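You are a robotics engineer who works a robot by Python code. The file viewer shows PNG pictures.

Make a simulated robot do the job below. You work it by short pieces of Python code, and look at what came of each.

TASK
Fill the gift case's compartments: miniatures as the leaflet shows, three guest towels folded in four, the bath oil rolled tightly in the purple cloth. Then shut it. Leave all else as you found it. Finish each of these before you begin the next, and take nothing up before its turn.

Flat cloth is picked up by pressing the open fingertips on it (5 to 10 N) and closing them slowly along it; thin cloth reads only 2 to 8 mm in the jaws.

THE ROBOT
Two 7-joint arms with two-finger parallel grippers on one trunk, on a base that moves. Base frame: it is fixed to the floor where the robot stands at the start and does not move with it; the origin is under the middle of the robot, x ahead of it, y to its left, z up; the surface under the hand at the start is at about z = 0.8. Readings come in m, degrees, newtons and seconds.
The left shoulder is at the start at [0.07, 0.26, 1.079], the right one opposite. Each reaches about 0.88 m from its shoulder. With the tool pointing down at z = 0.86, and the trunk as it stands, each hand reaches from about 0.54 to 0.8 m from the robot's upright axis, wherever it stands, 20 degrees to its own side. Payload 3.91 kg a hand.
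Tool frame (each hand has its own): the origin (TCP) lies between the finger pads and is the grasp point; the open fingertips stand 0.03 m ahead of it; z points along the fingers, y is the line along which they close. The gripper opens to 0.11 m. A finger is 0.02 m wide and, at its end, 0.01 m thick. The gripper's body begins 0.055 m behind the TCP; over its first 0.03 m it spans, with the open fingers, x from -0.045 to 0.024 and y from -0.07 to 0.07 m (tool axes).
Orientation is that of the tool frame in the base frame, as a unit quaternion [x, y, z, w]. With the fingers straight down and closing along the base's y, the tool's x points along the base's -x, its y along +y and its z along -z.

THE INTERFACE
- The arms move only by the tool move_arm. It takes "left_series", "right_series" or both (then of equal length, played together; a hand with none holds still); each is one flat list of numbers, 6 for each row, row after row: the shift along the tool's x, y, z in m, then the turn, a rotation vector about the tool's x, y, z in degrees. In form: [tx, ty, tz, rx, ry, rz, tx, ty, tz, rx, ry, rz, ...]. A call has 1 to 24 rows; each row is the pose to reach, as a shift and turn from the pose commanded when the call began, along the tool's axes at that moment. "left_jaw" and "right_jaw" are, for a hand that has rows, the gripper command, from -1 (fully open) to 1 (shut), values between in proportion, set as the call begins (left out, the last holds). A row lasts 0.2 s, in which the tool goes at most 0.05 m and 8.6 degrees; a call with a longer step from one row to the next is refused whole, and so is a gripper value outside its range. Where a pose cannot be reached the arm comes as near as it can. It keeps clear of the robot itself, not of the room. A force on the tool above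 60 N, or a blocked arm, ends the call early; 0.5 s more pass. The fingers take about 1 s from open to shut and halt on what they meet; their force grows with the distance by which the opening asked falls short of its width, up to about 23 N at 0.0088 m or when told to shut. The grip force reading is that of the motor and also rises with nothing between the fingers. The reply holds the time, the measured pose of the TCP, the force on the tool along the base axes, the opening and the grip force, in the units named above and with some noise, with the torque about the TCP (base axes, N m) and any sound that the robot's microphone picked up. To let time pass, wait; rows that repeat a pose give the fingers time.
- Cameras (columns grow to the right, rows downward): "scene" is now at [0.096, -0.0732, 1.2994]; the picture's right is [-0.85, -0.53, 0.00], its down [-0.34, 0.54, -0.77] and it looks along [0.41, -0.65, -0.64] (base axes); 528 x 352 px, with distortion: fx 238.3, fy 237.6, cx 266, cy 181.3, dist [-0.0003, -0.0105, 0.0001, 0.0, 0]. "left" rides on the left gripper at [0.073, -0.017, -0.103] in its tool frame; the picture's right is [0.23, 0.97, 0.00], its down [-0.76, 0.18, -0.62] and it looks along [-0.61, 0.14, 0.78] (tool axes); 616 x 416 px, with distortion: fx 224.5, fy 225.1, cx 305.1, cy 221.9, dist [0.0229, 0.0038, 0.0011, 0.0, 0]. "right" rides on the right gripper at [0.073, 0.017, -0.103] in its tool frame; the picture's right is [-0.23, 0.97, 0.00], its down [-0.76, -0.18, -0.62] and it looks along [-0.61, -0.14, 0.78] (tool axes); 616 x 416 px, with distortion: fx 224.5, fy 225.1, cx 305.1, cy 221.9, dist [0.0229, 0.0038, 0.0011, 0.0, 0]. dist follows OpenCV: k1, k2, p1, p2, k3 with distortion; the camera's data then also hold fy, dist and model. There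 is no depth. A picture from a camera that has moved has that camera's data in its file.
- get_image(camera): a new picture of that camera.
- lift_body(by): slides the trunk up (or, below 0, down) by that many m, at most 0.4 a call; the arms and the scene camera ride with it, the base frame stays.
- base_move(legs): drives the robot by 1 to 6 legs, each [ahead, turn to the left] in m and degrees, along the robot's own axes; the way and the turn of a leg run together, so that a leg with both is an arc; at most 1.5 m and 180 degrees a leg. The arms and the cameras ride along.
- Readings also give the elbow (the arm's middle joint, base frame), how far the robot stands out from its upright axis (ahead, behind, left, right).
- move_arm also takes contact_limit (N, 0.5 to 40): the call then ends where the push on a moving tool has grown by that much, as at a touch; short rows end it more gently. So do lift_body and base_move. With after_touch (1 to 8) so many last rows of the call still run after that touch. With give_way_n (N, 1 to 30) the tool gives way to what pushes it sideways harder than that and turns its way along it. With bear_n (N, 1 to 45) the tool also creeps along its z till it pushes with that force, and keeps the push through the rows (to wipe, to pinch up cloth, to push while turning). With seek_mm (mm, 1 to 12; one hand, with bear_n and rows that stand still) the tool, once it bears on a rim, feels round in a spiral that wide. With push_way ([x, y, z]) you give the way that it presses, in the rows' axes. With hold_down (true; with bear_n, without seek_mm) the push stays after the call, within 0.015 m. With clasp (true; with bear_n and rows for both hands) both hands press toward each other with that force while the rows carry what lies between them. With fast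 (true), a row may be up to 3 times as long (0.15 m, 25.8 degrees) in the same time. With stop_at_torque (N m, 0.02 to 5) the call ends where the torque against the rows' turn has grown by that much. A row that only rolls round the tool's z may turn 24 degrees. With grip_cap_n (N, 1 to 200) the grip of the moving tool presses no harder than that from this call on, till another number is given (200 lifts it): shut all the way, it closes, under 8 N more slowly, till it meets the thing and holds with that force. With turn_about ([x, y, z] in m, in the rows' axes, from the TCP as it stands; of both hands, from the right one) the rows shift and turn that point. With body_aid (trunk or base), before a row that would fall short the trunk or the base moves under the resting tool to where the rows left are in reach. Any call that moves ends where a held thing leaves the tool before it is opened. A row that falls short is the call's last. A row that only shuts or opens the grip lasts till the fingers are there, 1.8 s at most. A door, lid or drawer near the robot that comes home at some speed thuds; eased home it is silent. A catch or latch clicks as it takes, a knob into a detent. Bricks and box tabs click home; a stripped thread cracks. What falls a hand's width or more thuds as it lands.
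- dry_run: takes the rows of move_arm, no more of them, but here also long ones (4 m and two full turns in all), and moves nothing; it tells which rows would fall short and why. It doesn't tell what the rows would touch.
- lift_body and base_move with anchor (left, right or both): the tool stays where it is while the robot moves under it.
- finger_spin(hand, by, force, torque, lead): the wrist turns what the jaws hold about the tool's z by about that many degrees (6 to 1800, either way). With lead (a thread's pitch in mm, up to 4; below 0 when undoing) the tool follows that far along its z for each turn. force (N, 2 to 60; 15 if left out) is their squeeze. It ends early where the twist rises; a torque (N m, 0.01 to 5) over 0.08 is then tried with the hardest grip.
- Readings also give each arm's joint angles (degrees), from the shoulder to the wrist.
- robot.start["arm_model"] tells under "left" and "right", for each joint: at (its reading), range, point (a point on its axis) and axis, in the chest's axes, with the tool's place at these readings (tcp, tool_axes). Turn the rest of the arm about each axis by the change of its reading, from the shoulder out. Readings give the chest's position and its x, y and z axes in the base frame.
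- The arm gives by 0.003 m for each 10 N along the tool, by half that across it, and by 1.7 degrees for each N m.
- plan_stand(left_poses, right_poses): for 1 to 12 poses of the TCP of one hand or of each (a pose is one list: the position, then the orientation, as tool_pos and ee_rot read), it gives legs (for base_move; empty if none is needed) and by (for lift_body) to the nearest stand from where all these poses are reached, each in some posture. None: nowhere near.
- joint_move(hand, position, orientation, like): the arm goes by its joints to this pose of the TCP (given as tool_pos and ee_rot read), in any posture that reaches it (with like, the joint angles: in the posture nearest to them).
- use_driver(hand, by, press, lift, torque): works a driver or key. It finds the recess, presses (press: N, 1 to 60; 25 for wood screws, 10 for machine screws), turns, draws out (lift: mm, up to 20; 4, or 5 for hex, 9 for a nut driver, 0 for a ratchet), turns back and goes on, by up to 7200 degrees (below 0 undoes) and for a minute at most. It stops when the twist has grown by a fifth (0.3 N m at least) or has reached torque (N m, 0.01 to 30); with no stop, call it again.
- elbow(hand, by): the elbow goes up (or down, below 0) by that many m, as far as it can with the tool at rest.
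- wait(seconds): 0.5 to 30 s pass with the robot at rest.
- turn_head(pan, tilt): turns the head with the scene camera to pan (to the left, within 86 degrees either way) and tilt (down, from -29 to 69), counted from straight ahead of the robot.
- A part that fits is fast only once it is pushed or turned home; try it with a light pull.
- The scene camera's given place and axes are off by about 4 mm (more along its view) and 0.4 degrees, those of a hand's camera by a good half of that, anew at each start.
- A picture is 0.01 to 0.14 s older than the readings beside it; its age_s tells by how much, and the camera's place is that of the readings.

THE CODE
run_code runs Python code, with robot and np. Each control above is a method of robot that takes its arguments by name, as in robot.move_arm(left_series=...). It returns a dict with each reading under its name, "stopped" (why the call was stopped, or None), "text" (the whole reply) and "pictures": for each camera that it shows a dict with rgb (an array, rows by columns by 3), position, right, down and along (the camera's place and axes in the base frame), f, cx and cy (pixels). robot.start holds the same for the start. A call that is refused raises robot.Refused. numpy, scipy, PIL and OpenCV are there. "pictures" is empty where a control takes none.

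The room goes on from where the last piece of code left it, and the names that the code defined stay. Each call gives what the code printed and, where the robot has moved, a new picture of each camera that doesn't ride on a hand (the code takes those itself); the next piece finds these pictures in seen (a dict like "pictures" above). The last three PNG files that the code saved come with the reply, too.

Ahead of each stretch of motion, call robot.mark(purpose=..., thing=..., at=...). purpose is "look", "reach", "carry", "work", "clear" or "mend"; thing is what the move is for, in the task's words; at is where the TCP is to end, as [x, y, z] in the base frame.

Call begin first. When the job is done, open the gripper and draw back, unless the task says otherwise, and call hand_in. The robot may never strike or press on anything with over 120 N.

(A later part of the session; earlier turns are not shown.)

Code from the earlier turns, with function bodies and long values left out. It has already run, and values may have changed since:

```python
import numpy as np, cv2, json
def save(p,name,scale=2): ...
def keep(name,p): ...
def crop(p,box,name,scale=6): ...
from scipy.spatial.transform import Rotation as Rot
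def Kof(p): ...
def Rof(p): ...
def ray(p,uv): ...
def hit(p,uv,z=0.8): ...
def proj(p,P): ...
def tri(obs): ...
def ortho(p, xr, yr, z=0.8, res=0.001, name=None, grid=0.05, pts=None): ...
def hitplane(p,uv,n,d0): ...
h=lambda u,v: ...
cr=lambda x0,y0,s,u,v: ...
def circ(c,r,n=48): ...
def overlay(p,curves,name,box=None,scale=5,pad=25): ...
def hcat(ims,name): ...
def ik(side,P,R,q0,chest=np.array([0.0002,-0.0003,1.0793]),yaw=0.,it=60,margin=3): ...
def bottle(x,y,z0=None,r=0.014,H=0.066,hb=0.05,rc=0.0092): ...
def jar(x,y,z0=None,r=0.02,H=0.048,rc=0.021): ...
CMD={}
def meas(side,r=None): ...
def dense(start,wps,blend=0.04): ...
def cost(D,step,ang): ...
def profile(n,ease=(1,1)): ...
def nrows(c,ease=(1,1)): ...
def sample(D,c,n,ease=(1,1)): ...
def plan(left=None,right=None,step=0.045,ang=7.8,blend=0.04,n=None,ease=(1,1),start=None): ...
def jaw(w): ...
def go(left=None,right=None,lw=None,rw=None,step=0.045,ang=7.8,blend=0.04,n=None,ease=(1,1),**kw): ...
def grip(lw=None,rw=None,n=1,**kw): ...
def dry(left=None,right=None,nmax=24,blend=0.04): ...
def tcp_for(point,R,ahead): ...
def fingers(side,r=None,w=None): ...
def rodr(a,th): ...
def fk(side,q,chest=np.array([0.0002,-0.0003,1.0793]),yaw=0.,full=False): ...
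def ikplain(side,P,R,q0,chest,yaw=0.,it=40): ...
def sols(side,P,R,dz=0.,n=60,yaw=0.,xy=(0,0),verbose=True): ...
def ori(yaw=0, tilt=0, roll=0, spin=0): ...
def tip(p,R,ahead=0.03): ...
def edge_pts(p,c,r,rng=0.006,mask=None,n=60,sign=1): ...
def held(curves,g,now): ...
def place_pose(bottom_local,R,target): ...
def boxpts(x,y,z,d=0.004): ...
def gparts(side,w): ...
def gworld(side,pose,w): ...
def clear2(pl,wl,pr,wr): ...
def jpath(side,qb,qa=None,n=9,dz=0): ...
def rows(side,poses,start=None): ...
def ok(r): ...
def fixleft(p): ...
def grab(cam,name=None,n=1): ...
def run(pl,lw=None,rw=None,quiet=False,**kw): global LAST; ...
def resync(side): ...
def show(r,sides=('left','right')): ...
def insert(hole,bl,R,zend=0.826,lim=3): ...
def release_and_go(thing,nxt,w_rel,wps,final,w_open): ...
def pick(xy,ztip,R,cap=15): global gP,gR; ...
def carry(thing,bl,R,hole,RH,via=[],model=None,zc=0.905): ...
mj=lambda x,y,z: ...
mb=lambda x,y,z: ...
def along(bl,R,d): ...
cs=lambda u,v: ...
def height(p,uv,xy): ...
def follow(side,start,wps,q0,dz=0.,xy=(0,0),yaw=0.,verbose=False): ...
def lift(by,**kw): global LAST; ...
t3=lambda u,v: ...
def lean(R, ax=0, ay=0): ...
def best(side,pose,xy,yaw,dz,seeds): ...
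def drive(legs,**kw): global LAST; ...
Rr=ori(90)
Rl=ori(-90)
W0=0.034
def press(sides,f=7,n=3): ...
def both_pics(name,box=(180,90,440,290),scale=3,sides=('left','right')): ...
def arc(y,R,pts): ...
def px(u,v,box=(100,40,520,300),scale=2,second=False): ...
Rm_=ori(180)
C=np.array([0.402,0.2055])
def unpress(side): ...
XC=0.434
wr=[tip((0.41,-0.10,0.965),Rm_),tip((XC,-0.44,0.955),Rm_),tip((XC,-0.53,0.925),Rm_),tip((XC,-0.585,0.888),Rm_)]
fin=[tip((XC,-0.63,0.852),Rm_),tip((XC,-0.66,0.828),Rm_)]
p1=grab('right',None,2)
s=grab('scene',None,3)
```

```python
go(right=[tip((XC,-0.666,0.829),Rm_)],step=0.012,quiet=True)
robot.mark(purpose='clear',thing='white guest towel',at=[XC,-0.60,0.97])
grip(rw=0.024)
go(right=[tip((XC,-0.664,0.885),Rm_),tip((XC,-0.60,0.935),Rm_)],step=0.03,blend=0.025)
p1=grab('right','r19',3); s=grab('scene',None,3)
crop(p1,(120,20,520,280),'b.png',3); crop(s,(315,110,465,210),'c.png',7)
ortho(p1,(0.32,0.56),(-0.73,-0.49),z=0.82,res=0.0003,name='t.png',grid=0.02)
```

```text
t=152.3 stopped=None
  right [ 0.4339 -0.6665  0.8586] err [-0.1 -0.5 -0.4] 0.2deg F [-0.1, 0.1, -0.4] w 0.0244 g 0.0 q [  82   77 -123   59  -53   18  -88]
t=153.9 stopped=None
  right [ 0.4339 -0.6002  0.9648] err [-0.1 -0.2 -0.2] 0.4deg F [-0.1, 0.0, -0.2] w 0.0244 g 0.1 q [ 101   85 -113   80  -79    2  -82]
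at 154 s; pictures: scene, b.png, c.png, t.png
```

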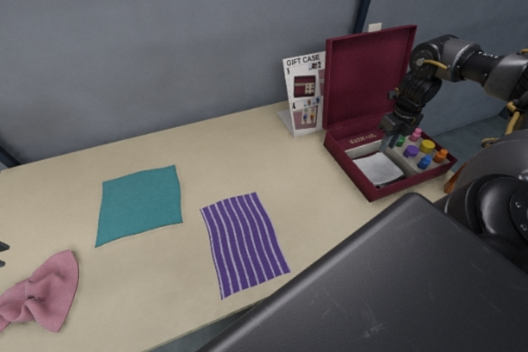

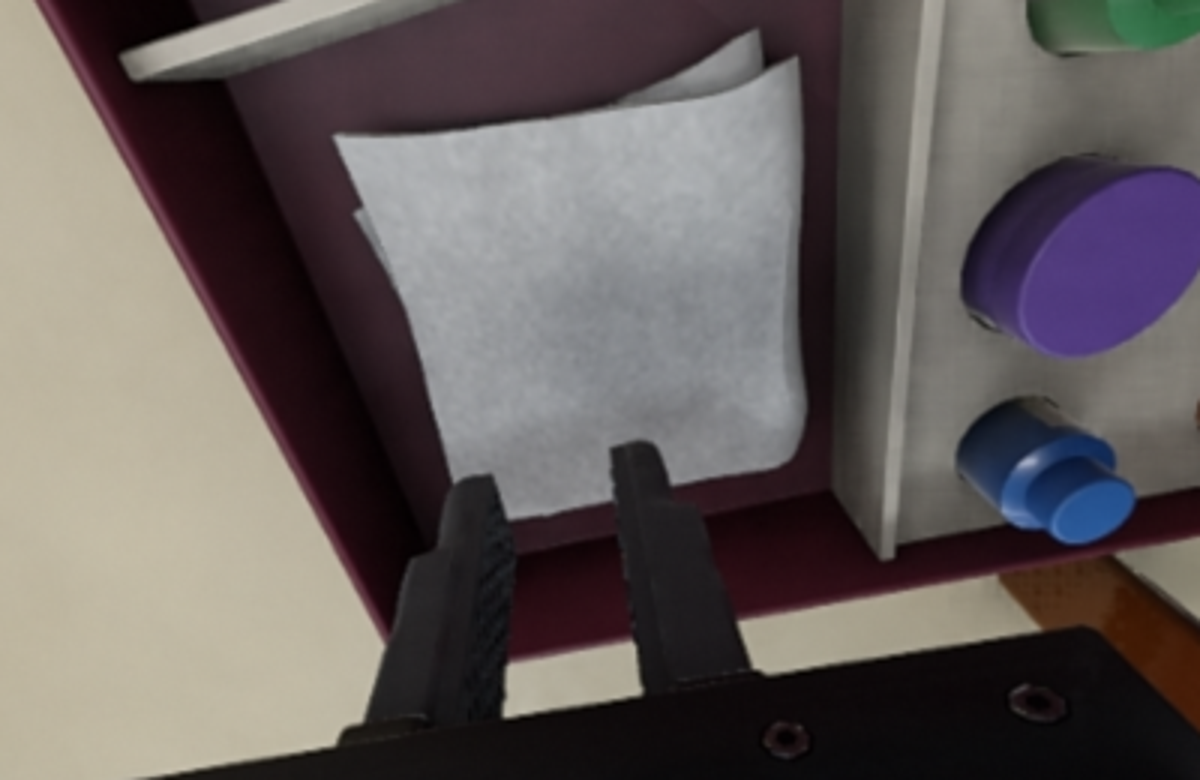

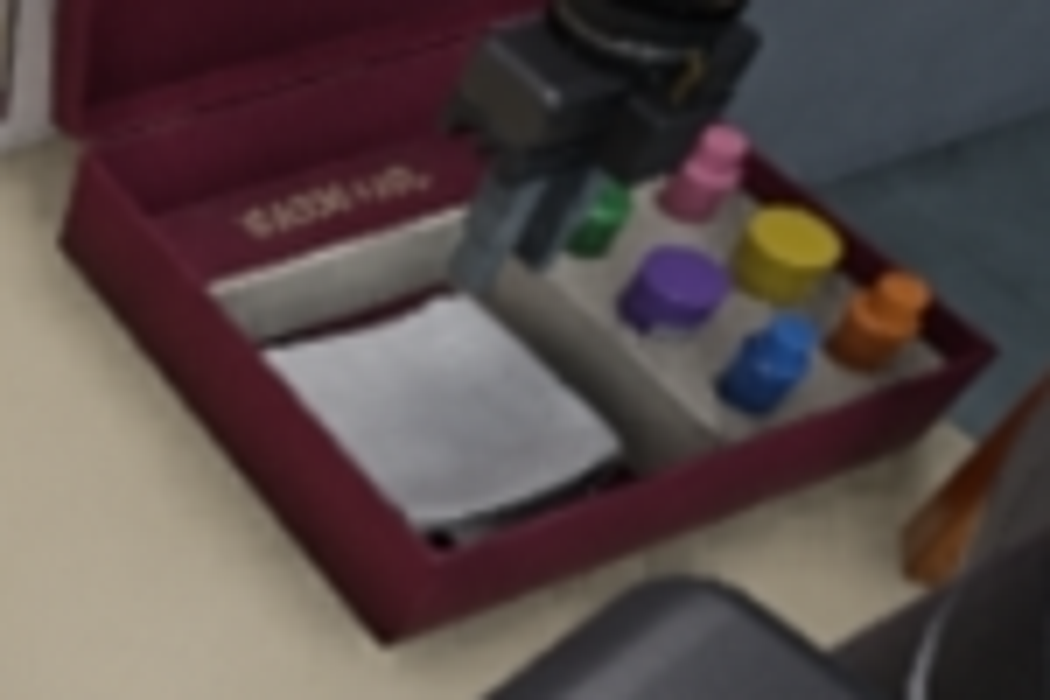

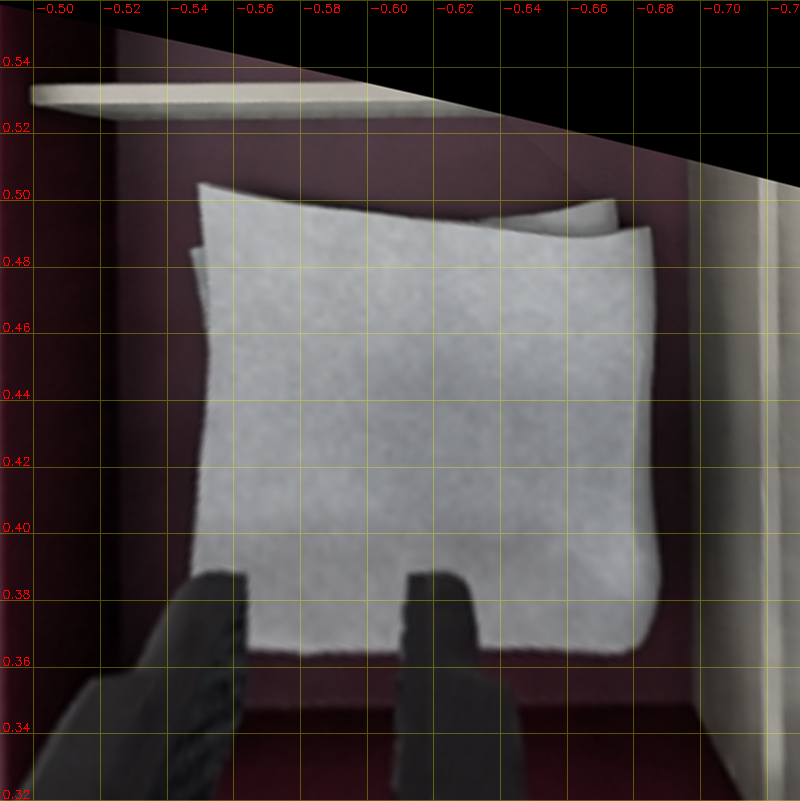

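```python
pr=np.array([0.494+0.011+W0/2,0.115]); pl_=np.array([0.502+0.011+W0/2,0.318])
wr=[tip((0.46,-0.40,0.96),ori(165)),tip((*pr,0.875),Rr),tip((*pr,0.835),Rr)]
wl=[tip((*pl_,0.875),Rl),tip((*pl_,0.835),Rl)]
d=dry(left=wl+[tip((*pl_,0.80),Rl),tip((0.50,pl_[1],0.83),Rl),tip((0.24,pl_[1],0.83),Rl)],right=wr+[tip((*pr,0.80),Rr),tip((0.50,pr[1],0.83),Rr),tip((0.24,pr[1],0.83),Rr)],blend=0.01)
d2=dry(right=wr+[tip((*pr,0.80),Rr)],blend=0.01); d3=dry(left=wl+[tip((*pl_,0.80),Rl)],blend=0.01)
def lr_ortho(xr,yr=(0.03,0.38),z=0.803,pts=None,name='o1.png'):
    pR_=grab('right',None,2); pL_=grab('left',None,2)
    a=ortho(pR_,xr,yr,z=z,res=0.0005,name=name,grid=0.02,pts=pts); b=ortho(pL_,xr,yr,z=z,res=0.0005,name=name,grid=0.02,pts=pts)
    hcat([b,a],name); return pL_,pR_
if ok(d2) and ok(d3):
    robot.mark(purpose='reach',thing='teal guest towel',at=list(tip((*pr,0.803),Rr)[0]))
    LAST=robot.turn_head(pan=15,tilt=55)
    go(left=wl,right=wr,lw=W0,rw=W0,blend=0.03)
    lr_ortho((0.45,0.80),pts=[pr,pl_])
```

```text
rows 26 | every row is in reach
rows 20 | every row is in reach
rows 8 | every row is in reach
t=159.7 stopped=None
  left [0.5299 0.3181 0.8654] err [-0.1  0.1  0.4] 0.2deg F [-0.2, -0.1, -0.1] w 0.034 g 0.0 q [  85    3 -127   43  -59   22   34]
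  right [0.5224 0.1149 0.8643] err [ 0.4 -0.1 -0.7] 0.2deg F [-0.1, 0.1, -0.2] w 0.0343 g 0.0 q [  81  -12 -114   39  -69   11   68]
at 160 s; pictures: scene, o1.png
```

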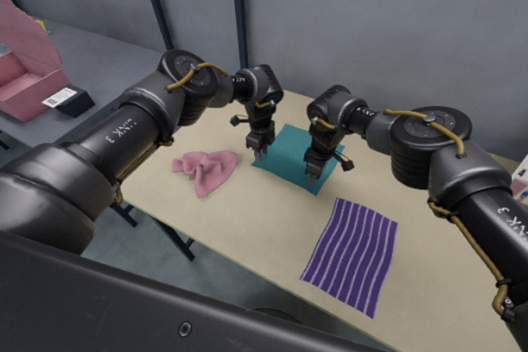

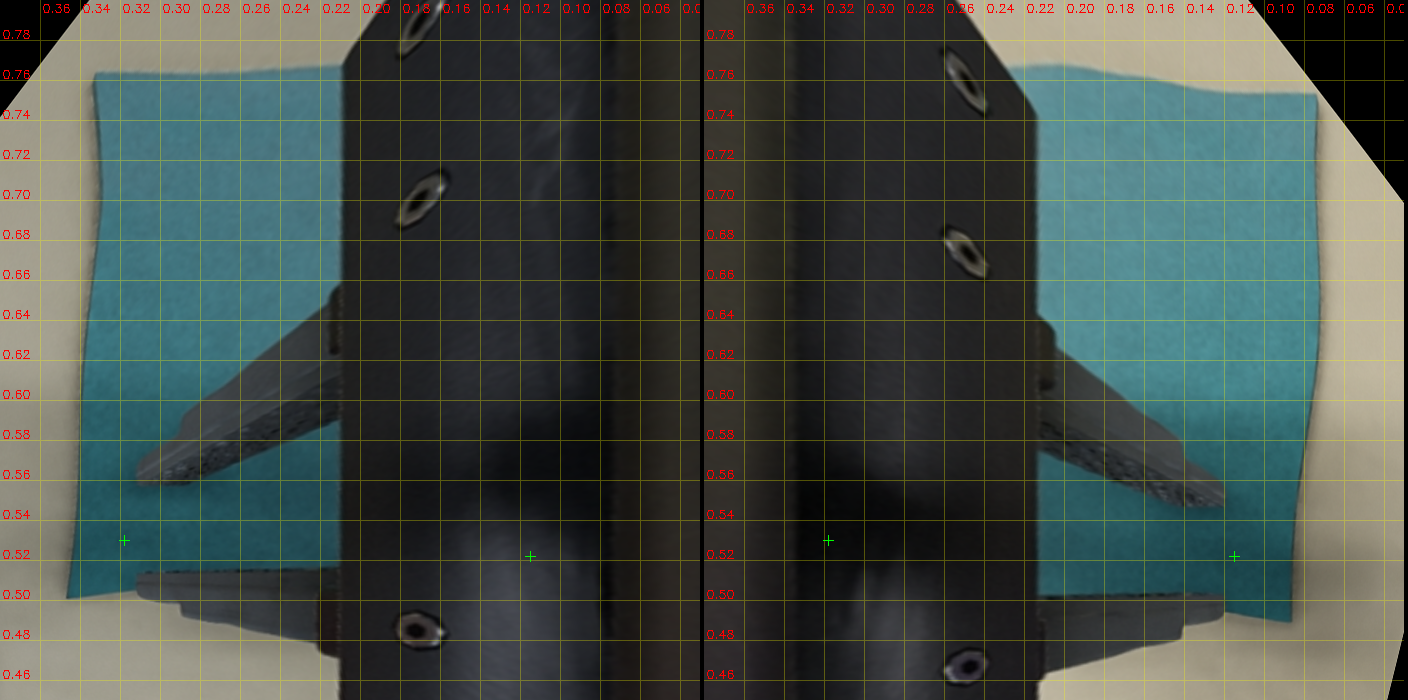

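```python
def pinch(sides,f=8,rows_=9,cap=25):
    press(sides,f=f)
    r=run({s:[CMD[s]]*rows_ for s in sides},lw=0 if 'left' in sides else None,rw=0 if 'right' in sides else None,bear_n=f,grip_cap_n=cap)
    for s in sides: unpress(s)
    return r
pl_[0]=0.532
go(left=[tip((*pl_,0.806),Rl)],right=[tip((*pr,0.806),Rr)],step=0.015,quiet=True)
robot.mark(purpose='work',thing='teal guest towel',at=list(tip((*pr,0.803),Rr)[0]))
pinch(('left','right'))
both_pics('b.png',box=(230,110,390,230),scale=5)
```

```text
t=161.4 stopped=None
  left [0.5319 0.3184 0.8336] err [0. 0. 0.] 0.3deg F [-0.2, -0.3, 7.4] w 0.034 g 0.0 q [  80    0 -130   34  -56   26   32]
  right [0.5228 0.1149 0.8336] err [0. 0. 0.] 0.3deg F [1.2, 0.8, 5.8] w 0.0343 g 0.0 q [  77  -14 -118   31  -66   14   65]
t=168.2 stopped=None
  left [0.5318 0.3171 0.8337] err [0. 0. 0.] 0.5deg F [0.2, -1.6, 7.8] w 0.005 g 5.4 q [  81    0 -130   35  -56   25   32]
  right [0.5228 0.1162 0.8341] err [0. 0. 0.] 0.3deg F [0.2, 2.2, 7.8] w 0.0079 g 5.6 q [  77  -15 -118   31  -66   14   65]
at 168 s; pictures: scene, b.png
```

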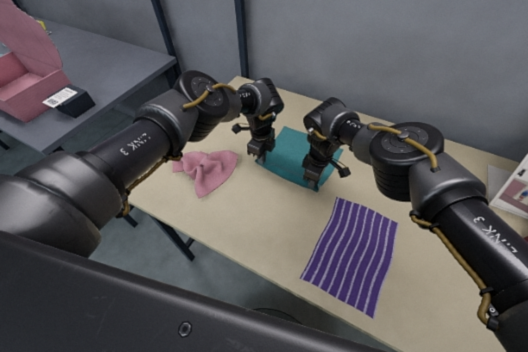

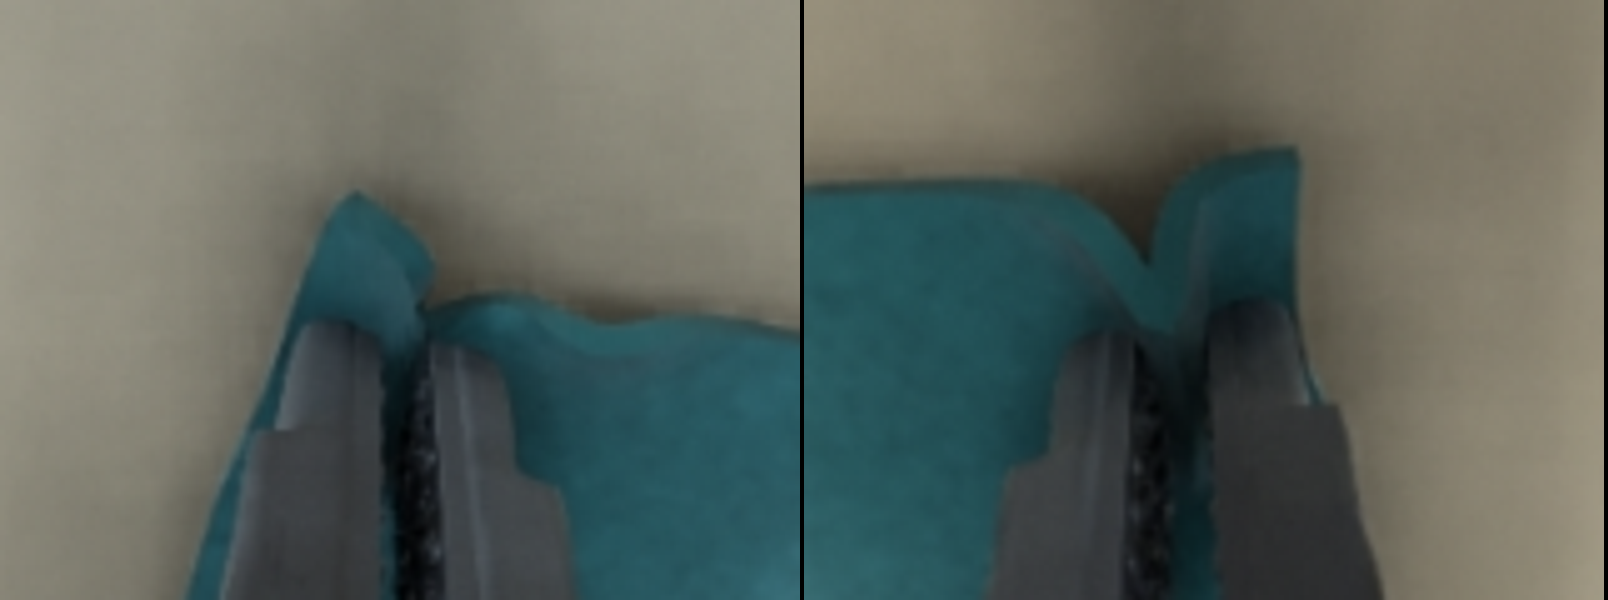

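```python
xl,yl=CMD['left'][0][:2]; xr,yr=CMD['right'][0][:2]
pl=plan(left=[tip((xl-0.01,yl-0.001,0.828),Rl),tip((xl-0.04,yl-0.002,0.832),Rl)],right=[tip((xr-0.01,yr+0.001,0.828),Rr),tip((xr-0.04,yr+0.002,0.832),Rr)],step=0.018,blend=0.01,ease=(1,0))
for s in pl: pl[s]=[CMD[s]]*3+pl[s]
run(pl,lw=0,rw=0,grip_cap_n=25)
both_pics('b.png',box=(100,40,520,300),scale=2)
```

```text
t=170.1 stopped=None
  left [0.4915 0.3157 0.8608] err [-0.3  0.6 -1.2] 0.4deg F [-0.3, -0.1, 0.3] w 0.004 g 4.2 q [  86   12 -120   61  -60   11   40]
  right [0.4827 0.1169 0.8598] err [-0.1 -1.3 -2.2] 0.2deg F [0.2, 0.0, -0.3] w 0.0073 g 4.9 q [  80   -7 -108   54  -71    2   76]
at 170 s; pictures: scene, b.png
```

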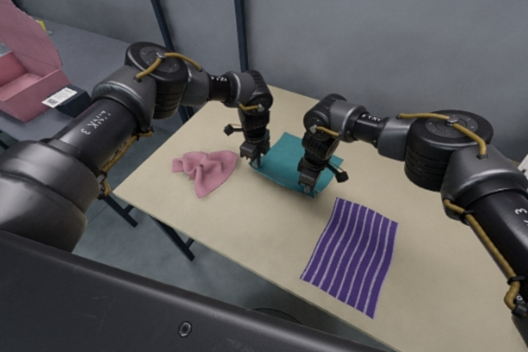

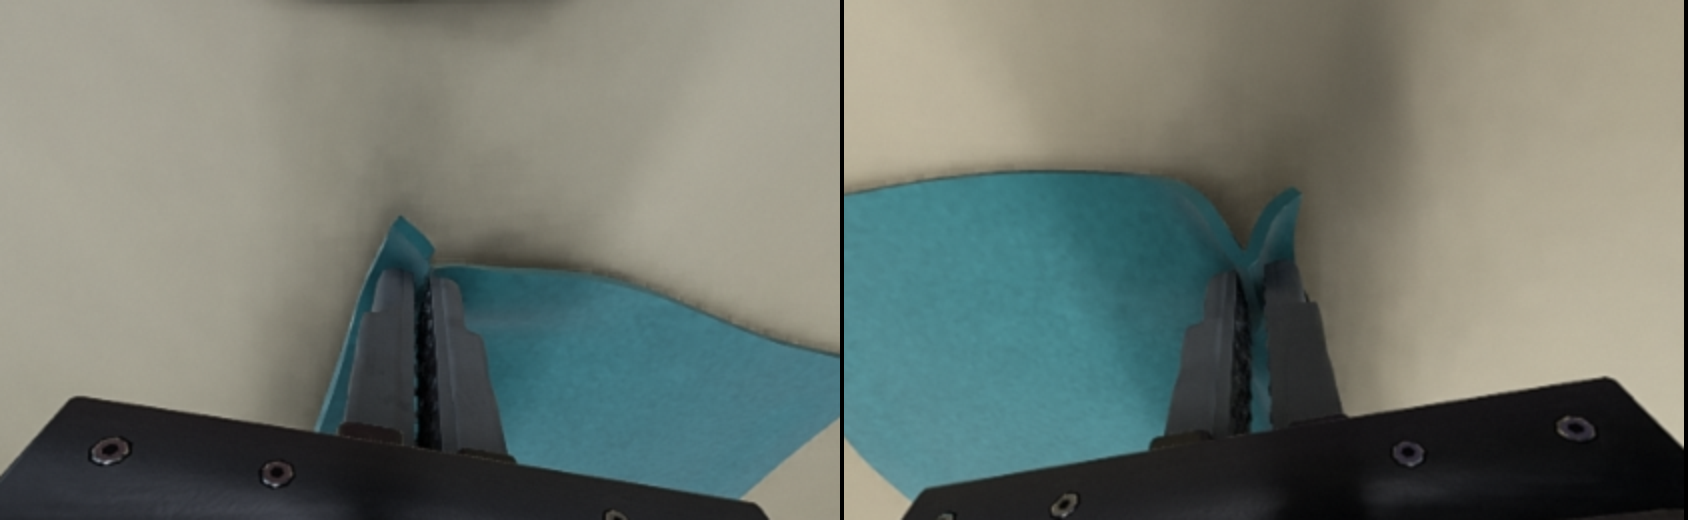

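```python
resync('left'); resync('right')
yl2=0.311; yr2=0.112
A0=[(0.243,0.832,0)]; A1=[(0.262,0.865,0),(0.30,0.885,-5),(0.355,0.885,-14),(0.395,0.866,-21)]
if ok(dry(left=arc(yl2,Rl,A0+A1),right=arc(yr2,Rr,A0+A1),blend=0.01)):
    go(left=arc(yl2,Rl,A0),right=arc(yr2,Rr,A0),step=0.03,lw=0,rw=0,grip_cap_n=200)
    lr_ortho((0.2,0.55),name='a.png')
```

```text
rows 11 | every row is in reach
t=172.7 stopped=None
  left [0.2427 0.3117 0.8617] err [-0.3  0.7 -0.3] 0.1deg F [0.0, -0.3, -0.1] w 0.004 g 3.6 q [  85   34 -120  123  -64  -21   72]
  right [0.2425 0.1127 0.8617] err [-0.5  0.7 -0.3] 0.0deg F [0.2, 0.0, -0.2] w 0.0073 g 5.5 q [  80  -12 -112  103  -72  -14  128]
at 173 s; pictures: scene, a.png
```

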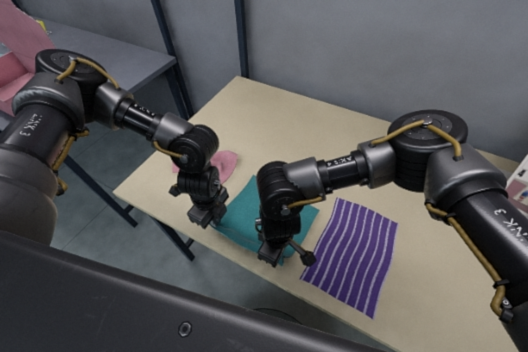

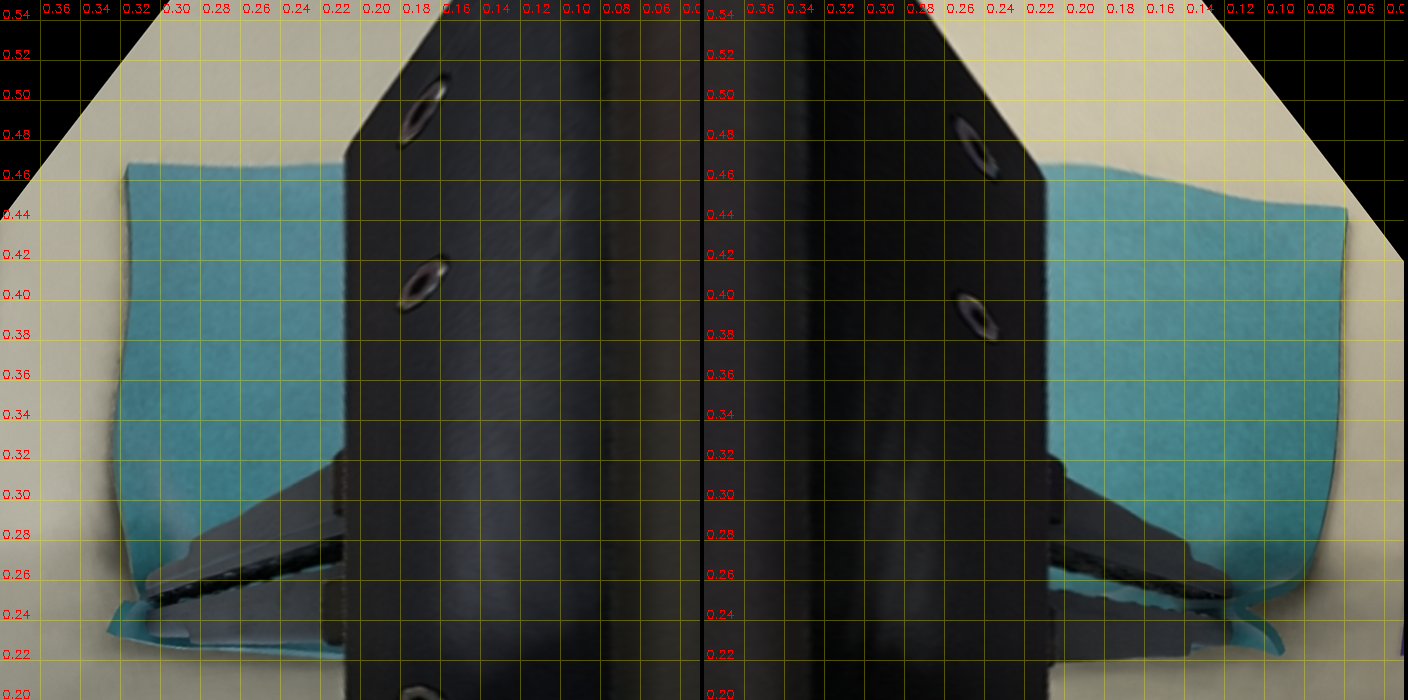

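```python
def foldarc(x0,y0,x1,y1,R,yaw_end=0,zend=0.864,lend=-21):
    o=[]
    for t,z,a in [(0.12,0.865,0),(0.36,0.885,-5),(0.70,0.885,-14),(1.0,zend,lend)]:
        Rz=Rot.from_euler('z',yaw_end*min(1,t*1.5),degrees=True).as_matrix()
        o.append(tip((x0+(x1-x0)*t,y0+(y1-y0)*t,z),Rz@lean(R,a)))
    return o
wl=foldarc(0.243,0.311,0.408,0.294,Rl,-4); wr=foldarc(0.243,0.112,0.376,0.097,Rr,-4)
if ok(dry(left=wl,right=wr,blend=0.02)):
    go(left=wl,right=wr,step=0.022)
    pp=dict(zip(('left','right'),lr_ortho((0.26,0.52),yr=(0.01,0.36),z=0.805,name='a.png')))
    both_pics('b.png',box=(100,40,520,300),scale=2)
```

```text
rows 6 | every row is in reach
t=175.6 stopped=None
  left [0.419  0.2933 0.8912] err [ 0.3  0.  -0.8] 0.2deg F [-0.8, -0.5, 0.1] w 0.004 g 3.7 q [  88    5 -125   59  -76   29   35]
  right [0.3866 0.0963 0.8921] err [-0.1  0.   0.1] 0.2deg F [-0.3, 0.2, -0.6] w 0.0063 g 2.5 q [  85   -1 -113   74  -66   22   94]
at 176 s; pictures: scene, a.png, b.png
```

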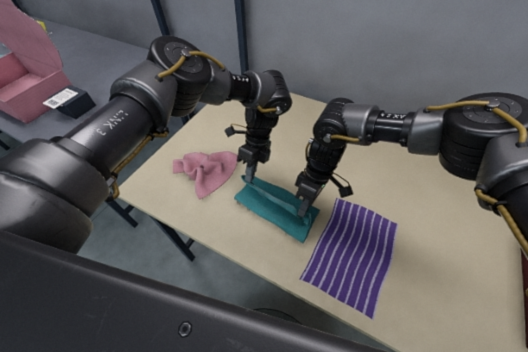

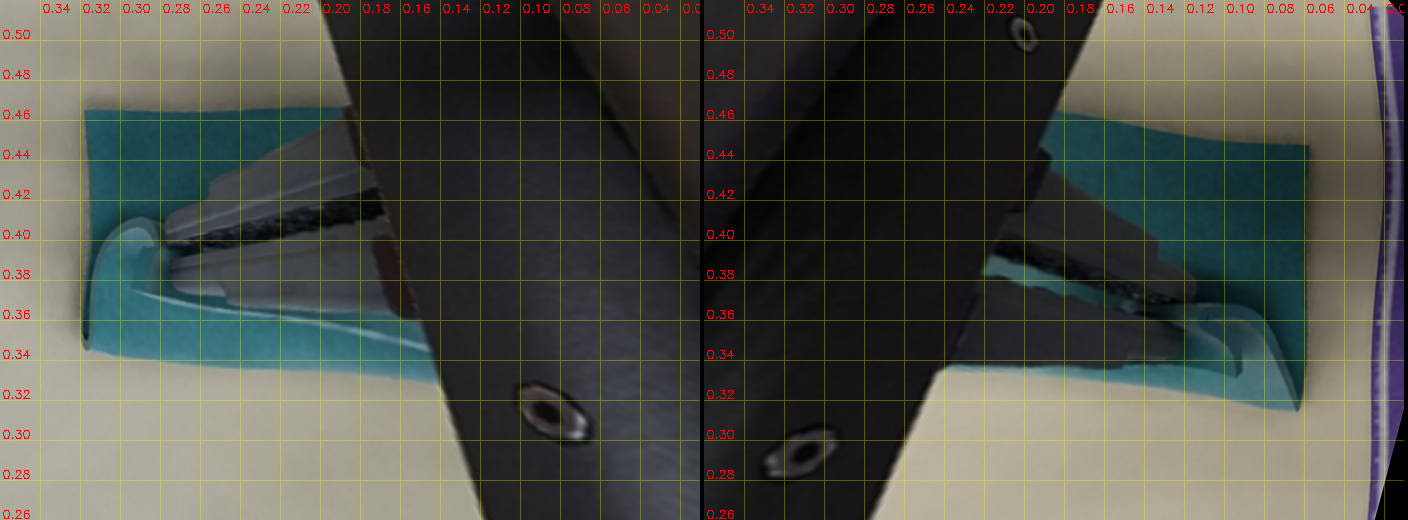

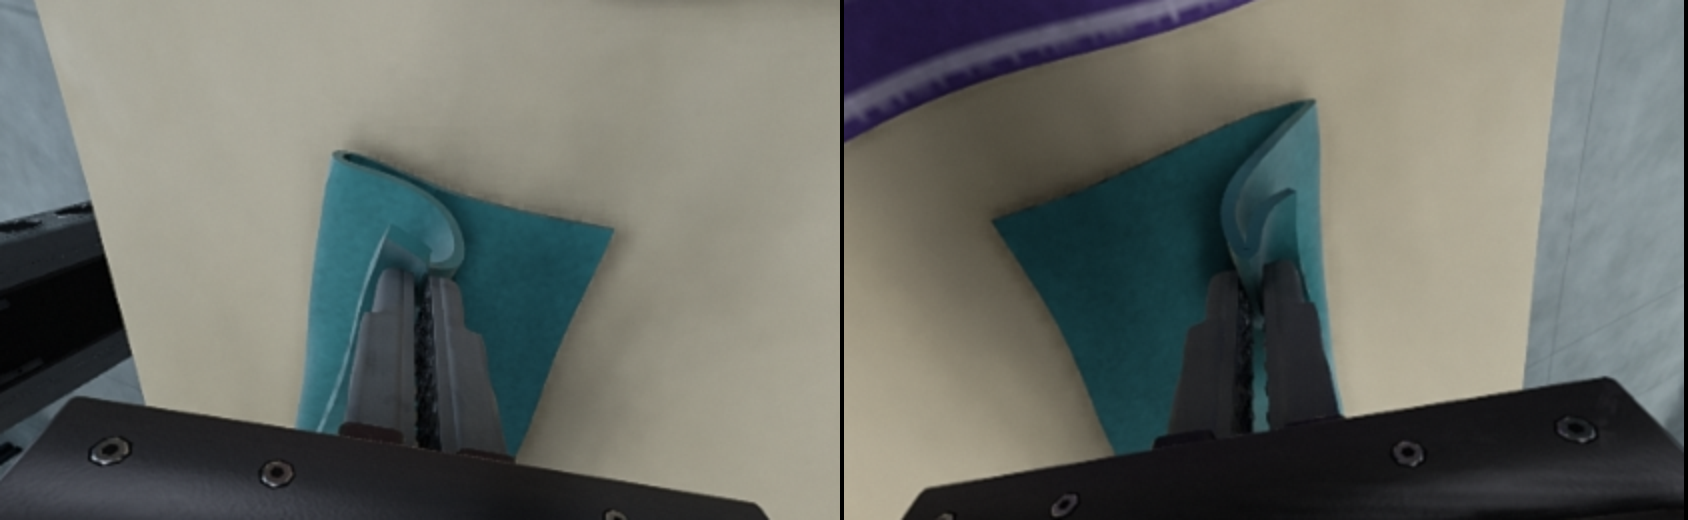

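```python
Rz=Rot.from_euler('z',-4,degrees=True).as_matrix()
for a in (-32,-28,-25):
    wl=[tip((0.393,0.294,0.862),Rz@lean(Rl,-24)),tip((0.403,0.293,0.838),Rz@lean(Rl,a))]
    wr=[tip((0.380,0.096,0.862),Rz@lean(Rr,-24)),tip((0.392,0.094,0.838),Rz@lean(Rr,a))]
    if ok(dry(left=wl,right=wr,blend=0.005)): break
go(left=wl,right=wr,step=0.01,blend=0.005)
lr_ortho((0.26,0.52),yr=(0.01,0.36),z=0.805,name='a.png')
both_pics('b.png',box=(100,40,520,300),scale=2)
```

```text
rows 2 | left hand would fall short: row 2 (row 2: joint 3 at its end (1 is at the shoulder); short by 0.008 m and 2.0 degrees; the last pose is in reach with the trunk moved by -0.05 m; with body_aid the robot looks for a place from which the rows are in reach)
rows 2 | every row is in reach
t=177.5 stopped=None
  left [0.4174 0.2925 0.8641] err [ 0.4  0.5 -0.4] 0.1deg F [-0.3, -0.3, -0.2] w 0.0036 g 3.2 q [  84   -6 -143   43  -74   49   28]
  right [0.4062 0.0929 0.8643] err [ 0.2 -0.1 -0.2] 0.2deg F [-0.1, 0.2, -0.4] w 0.0059 g 2.6 q [  83   -5 -120   58  -64   36   83]
at 178 s; pictures: scene, a.png, b.png
```

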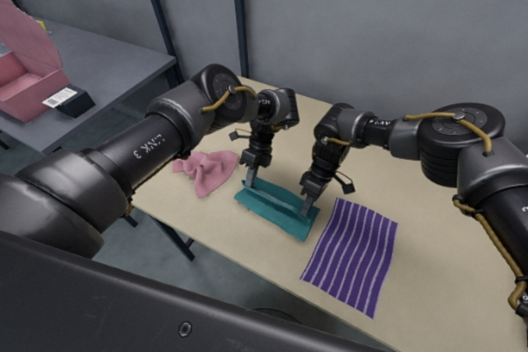

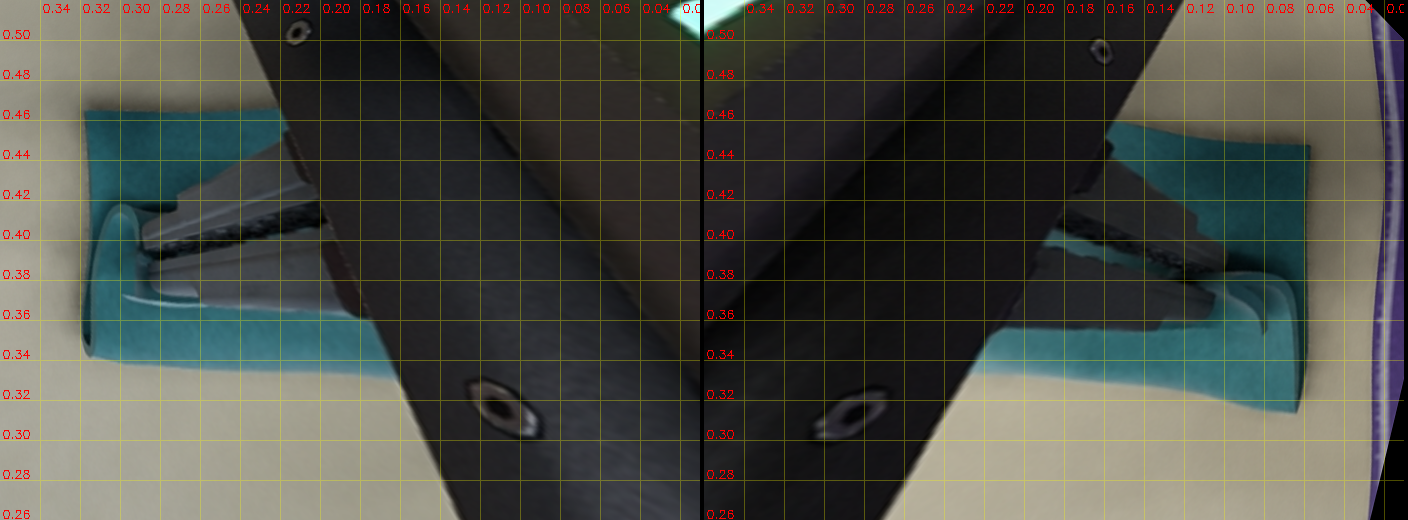

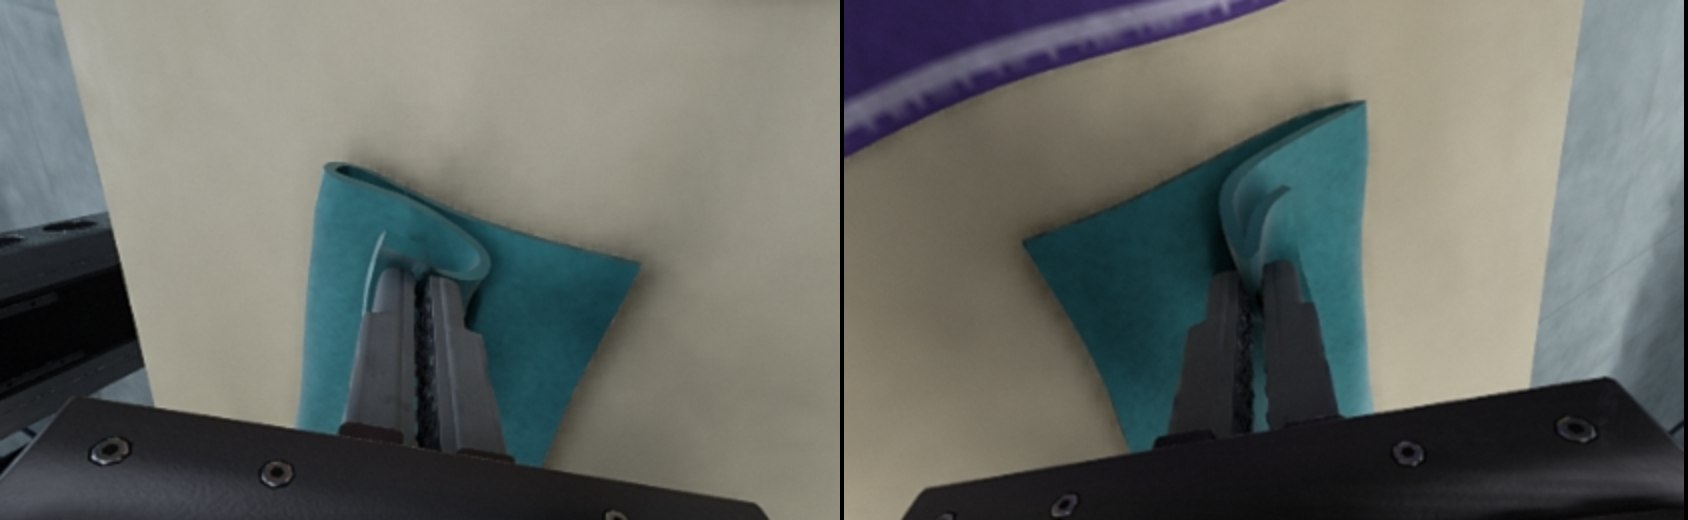

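```python
robot.mark(purpose='clear',thing='teal guest towel',at=[0.45,0.09,0.90])
grip(lw=0.03,rw=0.03,quiet=True)
both_pics('a.png',box=(100,40,520,300),scale=2)
wl=[tip((0.447,0.290,0.842),Rz@lean(Rl,-14)),tip((0.468,0.289,0.875),Rz@lean(Rl,-5))]
wr=[tip((0.432,0.091,0.842),Rz@lean(Rr,-14)),tip((0.452,0.090,0.875),Rz@lean(Rr,-5))]
go(left=wl,right=wr,step=0.02,blend=0.012,ease=(1,0))
lr_ortho((0.26,0.52),yr=(0.01,0.36),z=0.807,name='b.png')
```

```text
t=179.9 stopped=None
  left [0.4712 0.2892 0.9045] err [ 0.6  0.4 -0.4] 0.2deg F [-0.3, -0.1, -0.3] w 0.0297 g 0.1 q [  92    9 -122   67  -65   17   43]
  right [0.4548 0.09   0.9048] err [ 0.2  0.2 -0.1] 0.2deg F [-0.1, 0.2, -0.5] w 0.03 g 0.0 q [  90   -2 -116   74  -64   12   94]
at 180 s; pictures: scene, a.png, b.png
```

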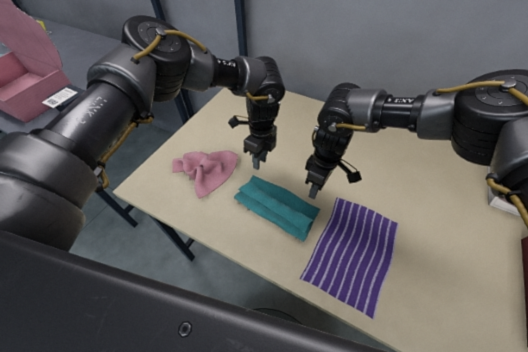

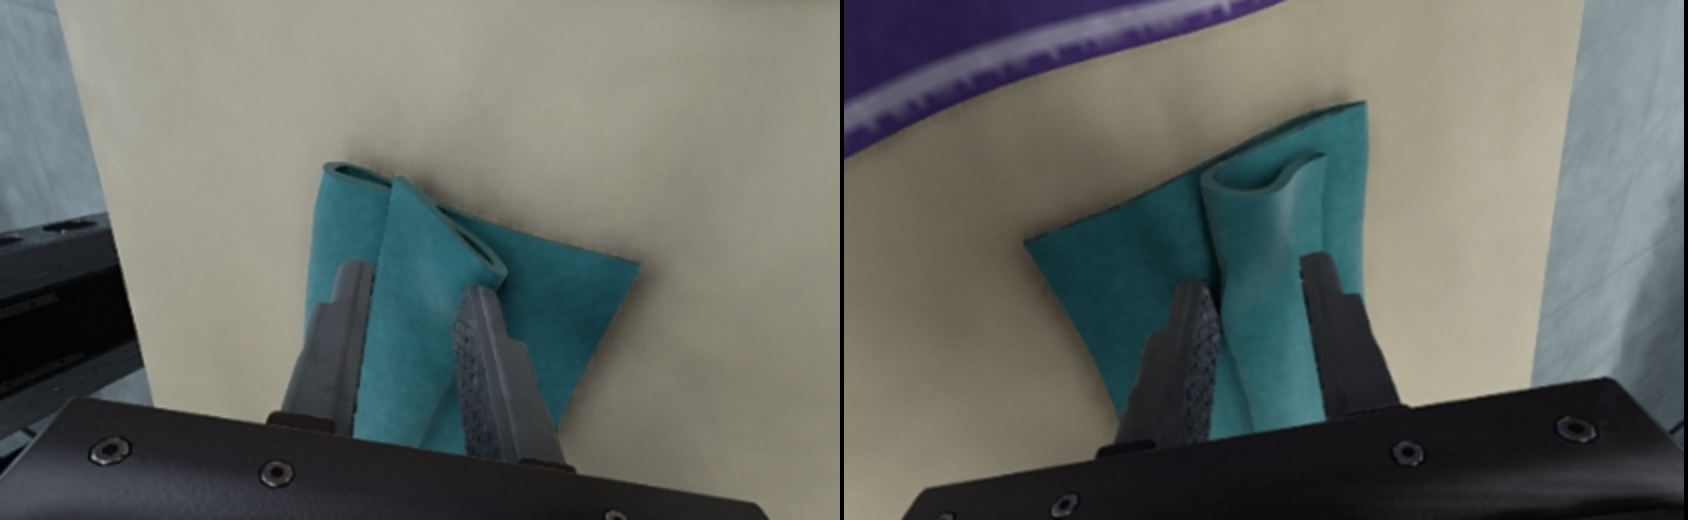

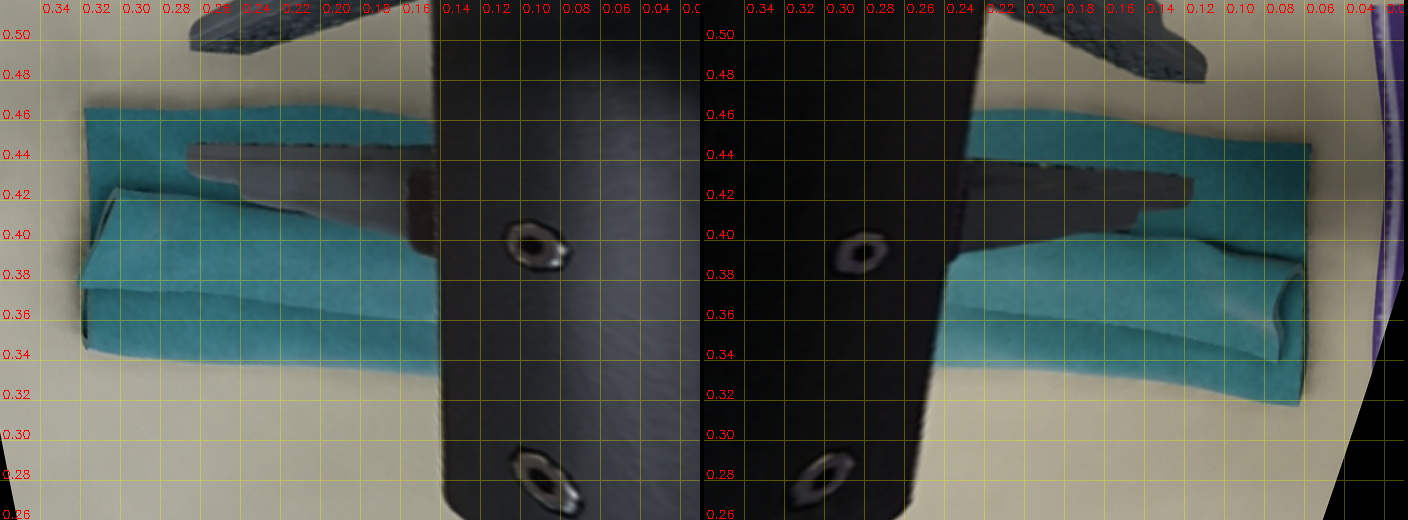

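```python
RlB=Rz@lean(Rl,-12); RrB=Rz@lean(Rr,-12)
robot.mark(purpose='mend',thing='teal guest towel',at=[0.43,0.10,0.843])
wl=[tip((0.35,0.280,0.86),RlB),tip((0.340,0.280,0.825),RlB),tip((0.345,0.280,0.8142),RlB)]
wr=[tip((0.325,0.108,0.86),RrB),tip((0.315,0.108,0.825),RrB),tip((0.320,0.108,0.8142),RrB)]
wl2=[tip((0.395,0.277,0.8135),RlB)]; wr2=[tip((0.370,0.105,0.8135),RrB)]
if ok(dry(left=wl+wl2,right=wr+wr2,blend=0.01)):
    go(left=wl,right=wr,step=0.025,blend=[0.02,0.005])
    both_pics('a.png',box=(160,70,460,260),scale=3)
    go(left=wl2,right=wr2,step=0.01)
    both_pics('b.png',box=(160,70,460,260),scale=3)
```

```text
rows 7 | every row is in reach
t=182.2 stopped=None
  left [0.3508 0.2799 0.8432] err [-0.4  0.3 -0.3] 0.1deg F [-0.7, 0.2, 0.6] w 0.0297 g 0.1 q [  86   17 -121   89  -64    6   55]
  right [0.3258 0.1079 0.8435] err [-0.4  0.3 -0. ] 0.3deg F [-0.4, 0.0, 0.0] w 0.03 g 0.0 q [  81   -4 -114   86  -62    4  107]
t=184.1 stopped=None
  left [0.4016 0.2769 0.8427] err [ 0.4  0.3 -0.1] 0.1deg F [-1.0, -0.2, 1.2] w 0.0297 g 0.0 q [  86   11 -122   74  -65   13   47]
  right [0.3756 0.1044 0.8433] err [-0.6 -0.2  0.5] 0.3deg F [-0.6, 0.4, -0.1] w 0.03 g 0.1 q [  83   -4 -117   77  -61   10  100]
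at 184 s; pictures: scene, a.png, b.png
```

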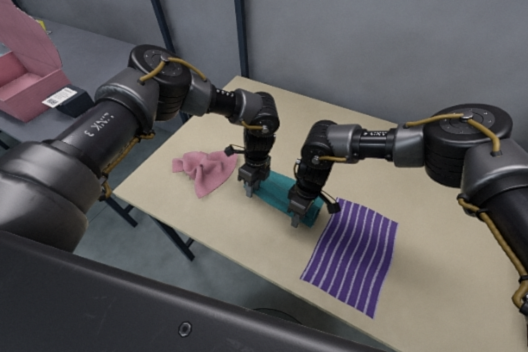

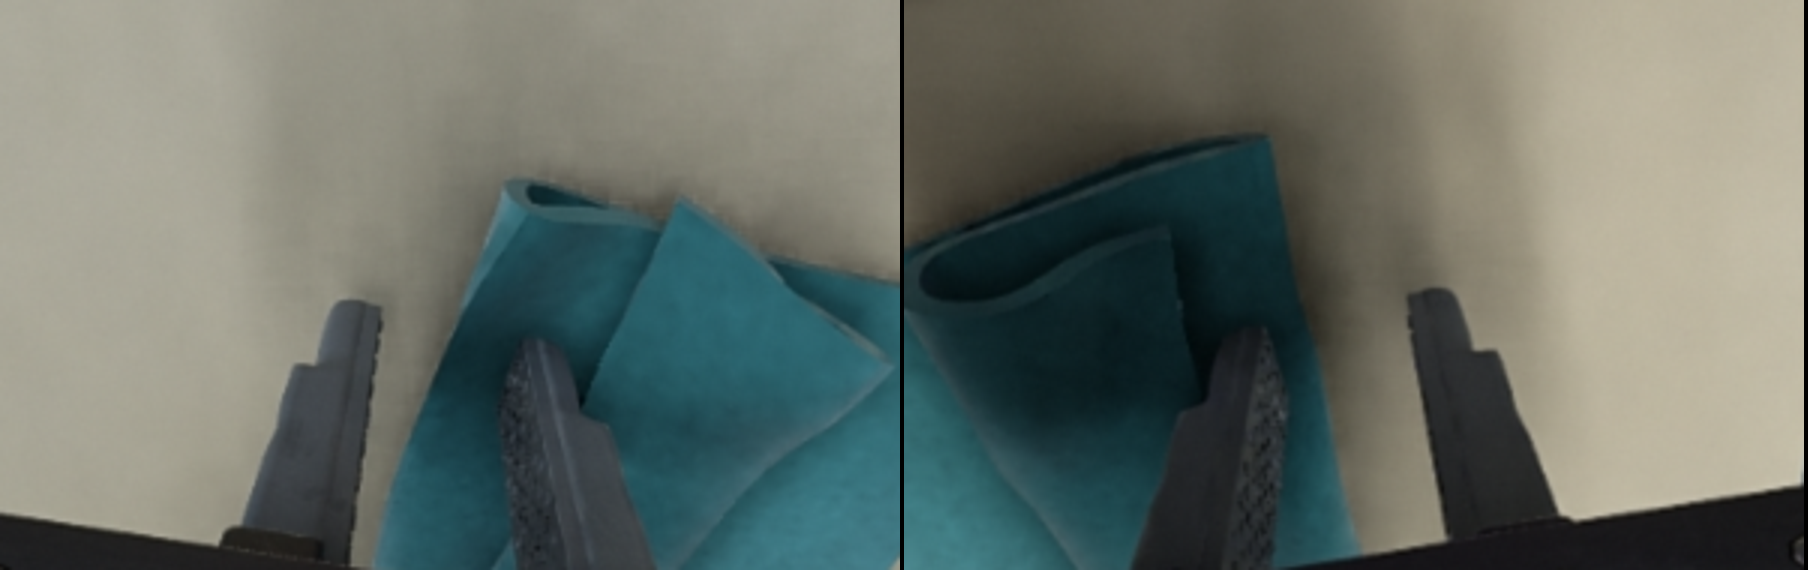

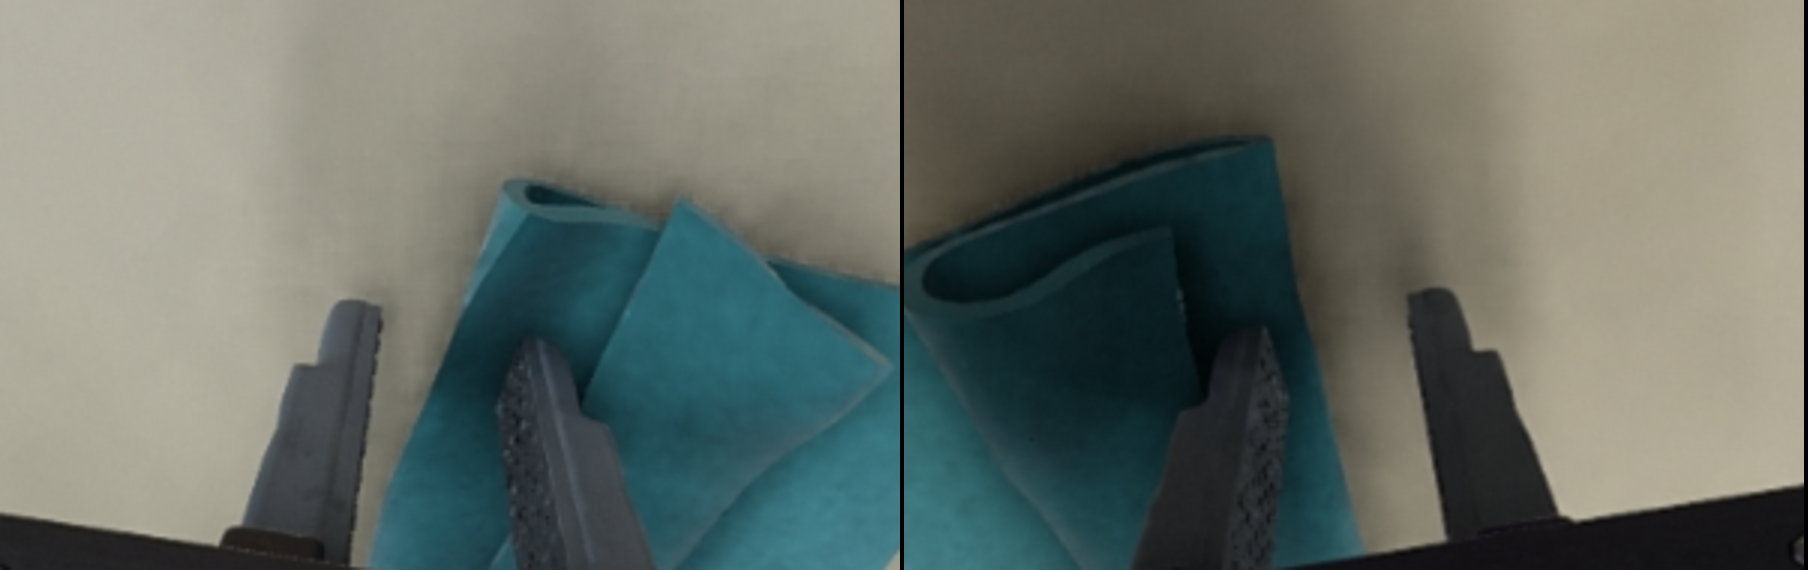

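```python
run({'left':[CMD['left']]*3},bear_n=5,hold_down=True)
RrV=Rz@Rr
wr=[tip((0.385,0.115,0.83),Rz@lean(Rr,-6)),tip((0.405,0.145,0.826),RrV),tip((0.416,0.147,0.8137),RrV)]
if ok(dry(right=wr+[tip((0.49,0.142,0.8135),RrV)],blend=0.005)):
    go(right=wr,rw=0.004,step=0.015,blend=0.006)
    p0=grab('right',None,2)
    go(right=[tip((0.455,0.1445,0.8135),RrV)],step=0.008)
    both_pics('b.png',box=(130,40,490,260),scale=2); crop(p0,(130,40,490,260),'a.png',3)
```

```text
t=184.9 stopped=None
  left [0.4012 0.2767 0.8409] err [0. 0. 0.] 0.2deg F [-0.1, 0.6, 3.4] w 0.0297 g 0.0 q [  85   11 -122   74  -65   13   48]
rows 5 | every row is in reach
t=186.7 stopped=None
  right [0.4157 0.1473 0.844 ] err [-0.3  0.3  0.3] 0.2deg F [-0.2, -0.3, 0.1] w 0.004 g 0.0 q [  83  -12 -120   66  -62    5   99]
t=188.5 stopped=None
  right [0.4543 0.1447 0.8439] err [-0.7  0.2  0.4] 0.1deg F [-0.6, 0.2, 0.1] w 0.004 g 0.0 q [  83  -13 -122   57  -61   10   92]
at 189 s; pictures: scene, b.png, a.png
```

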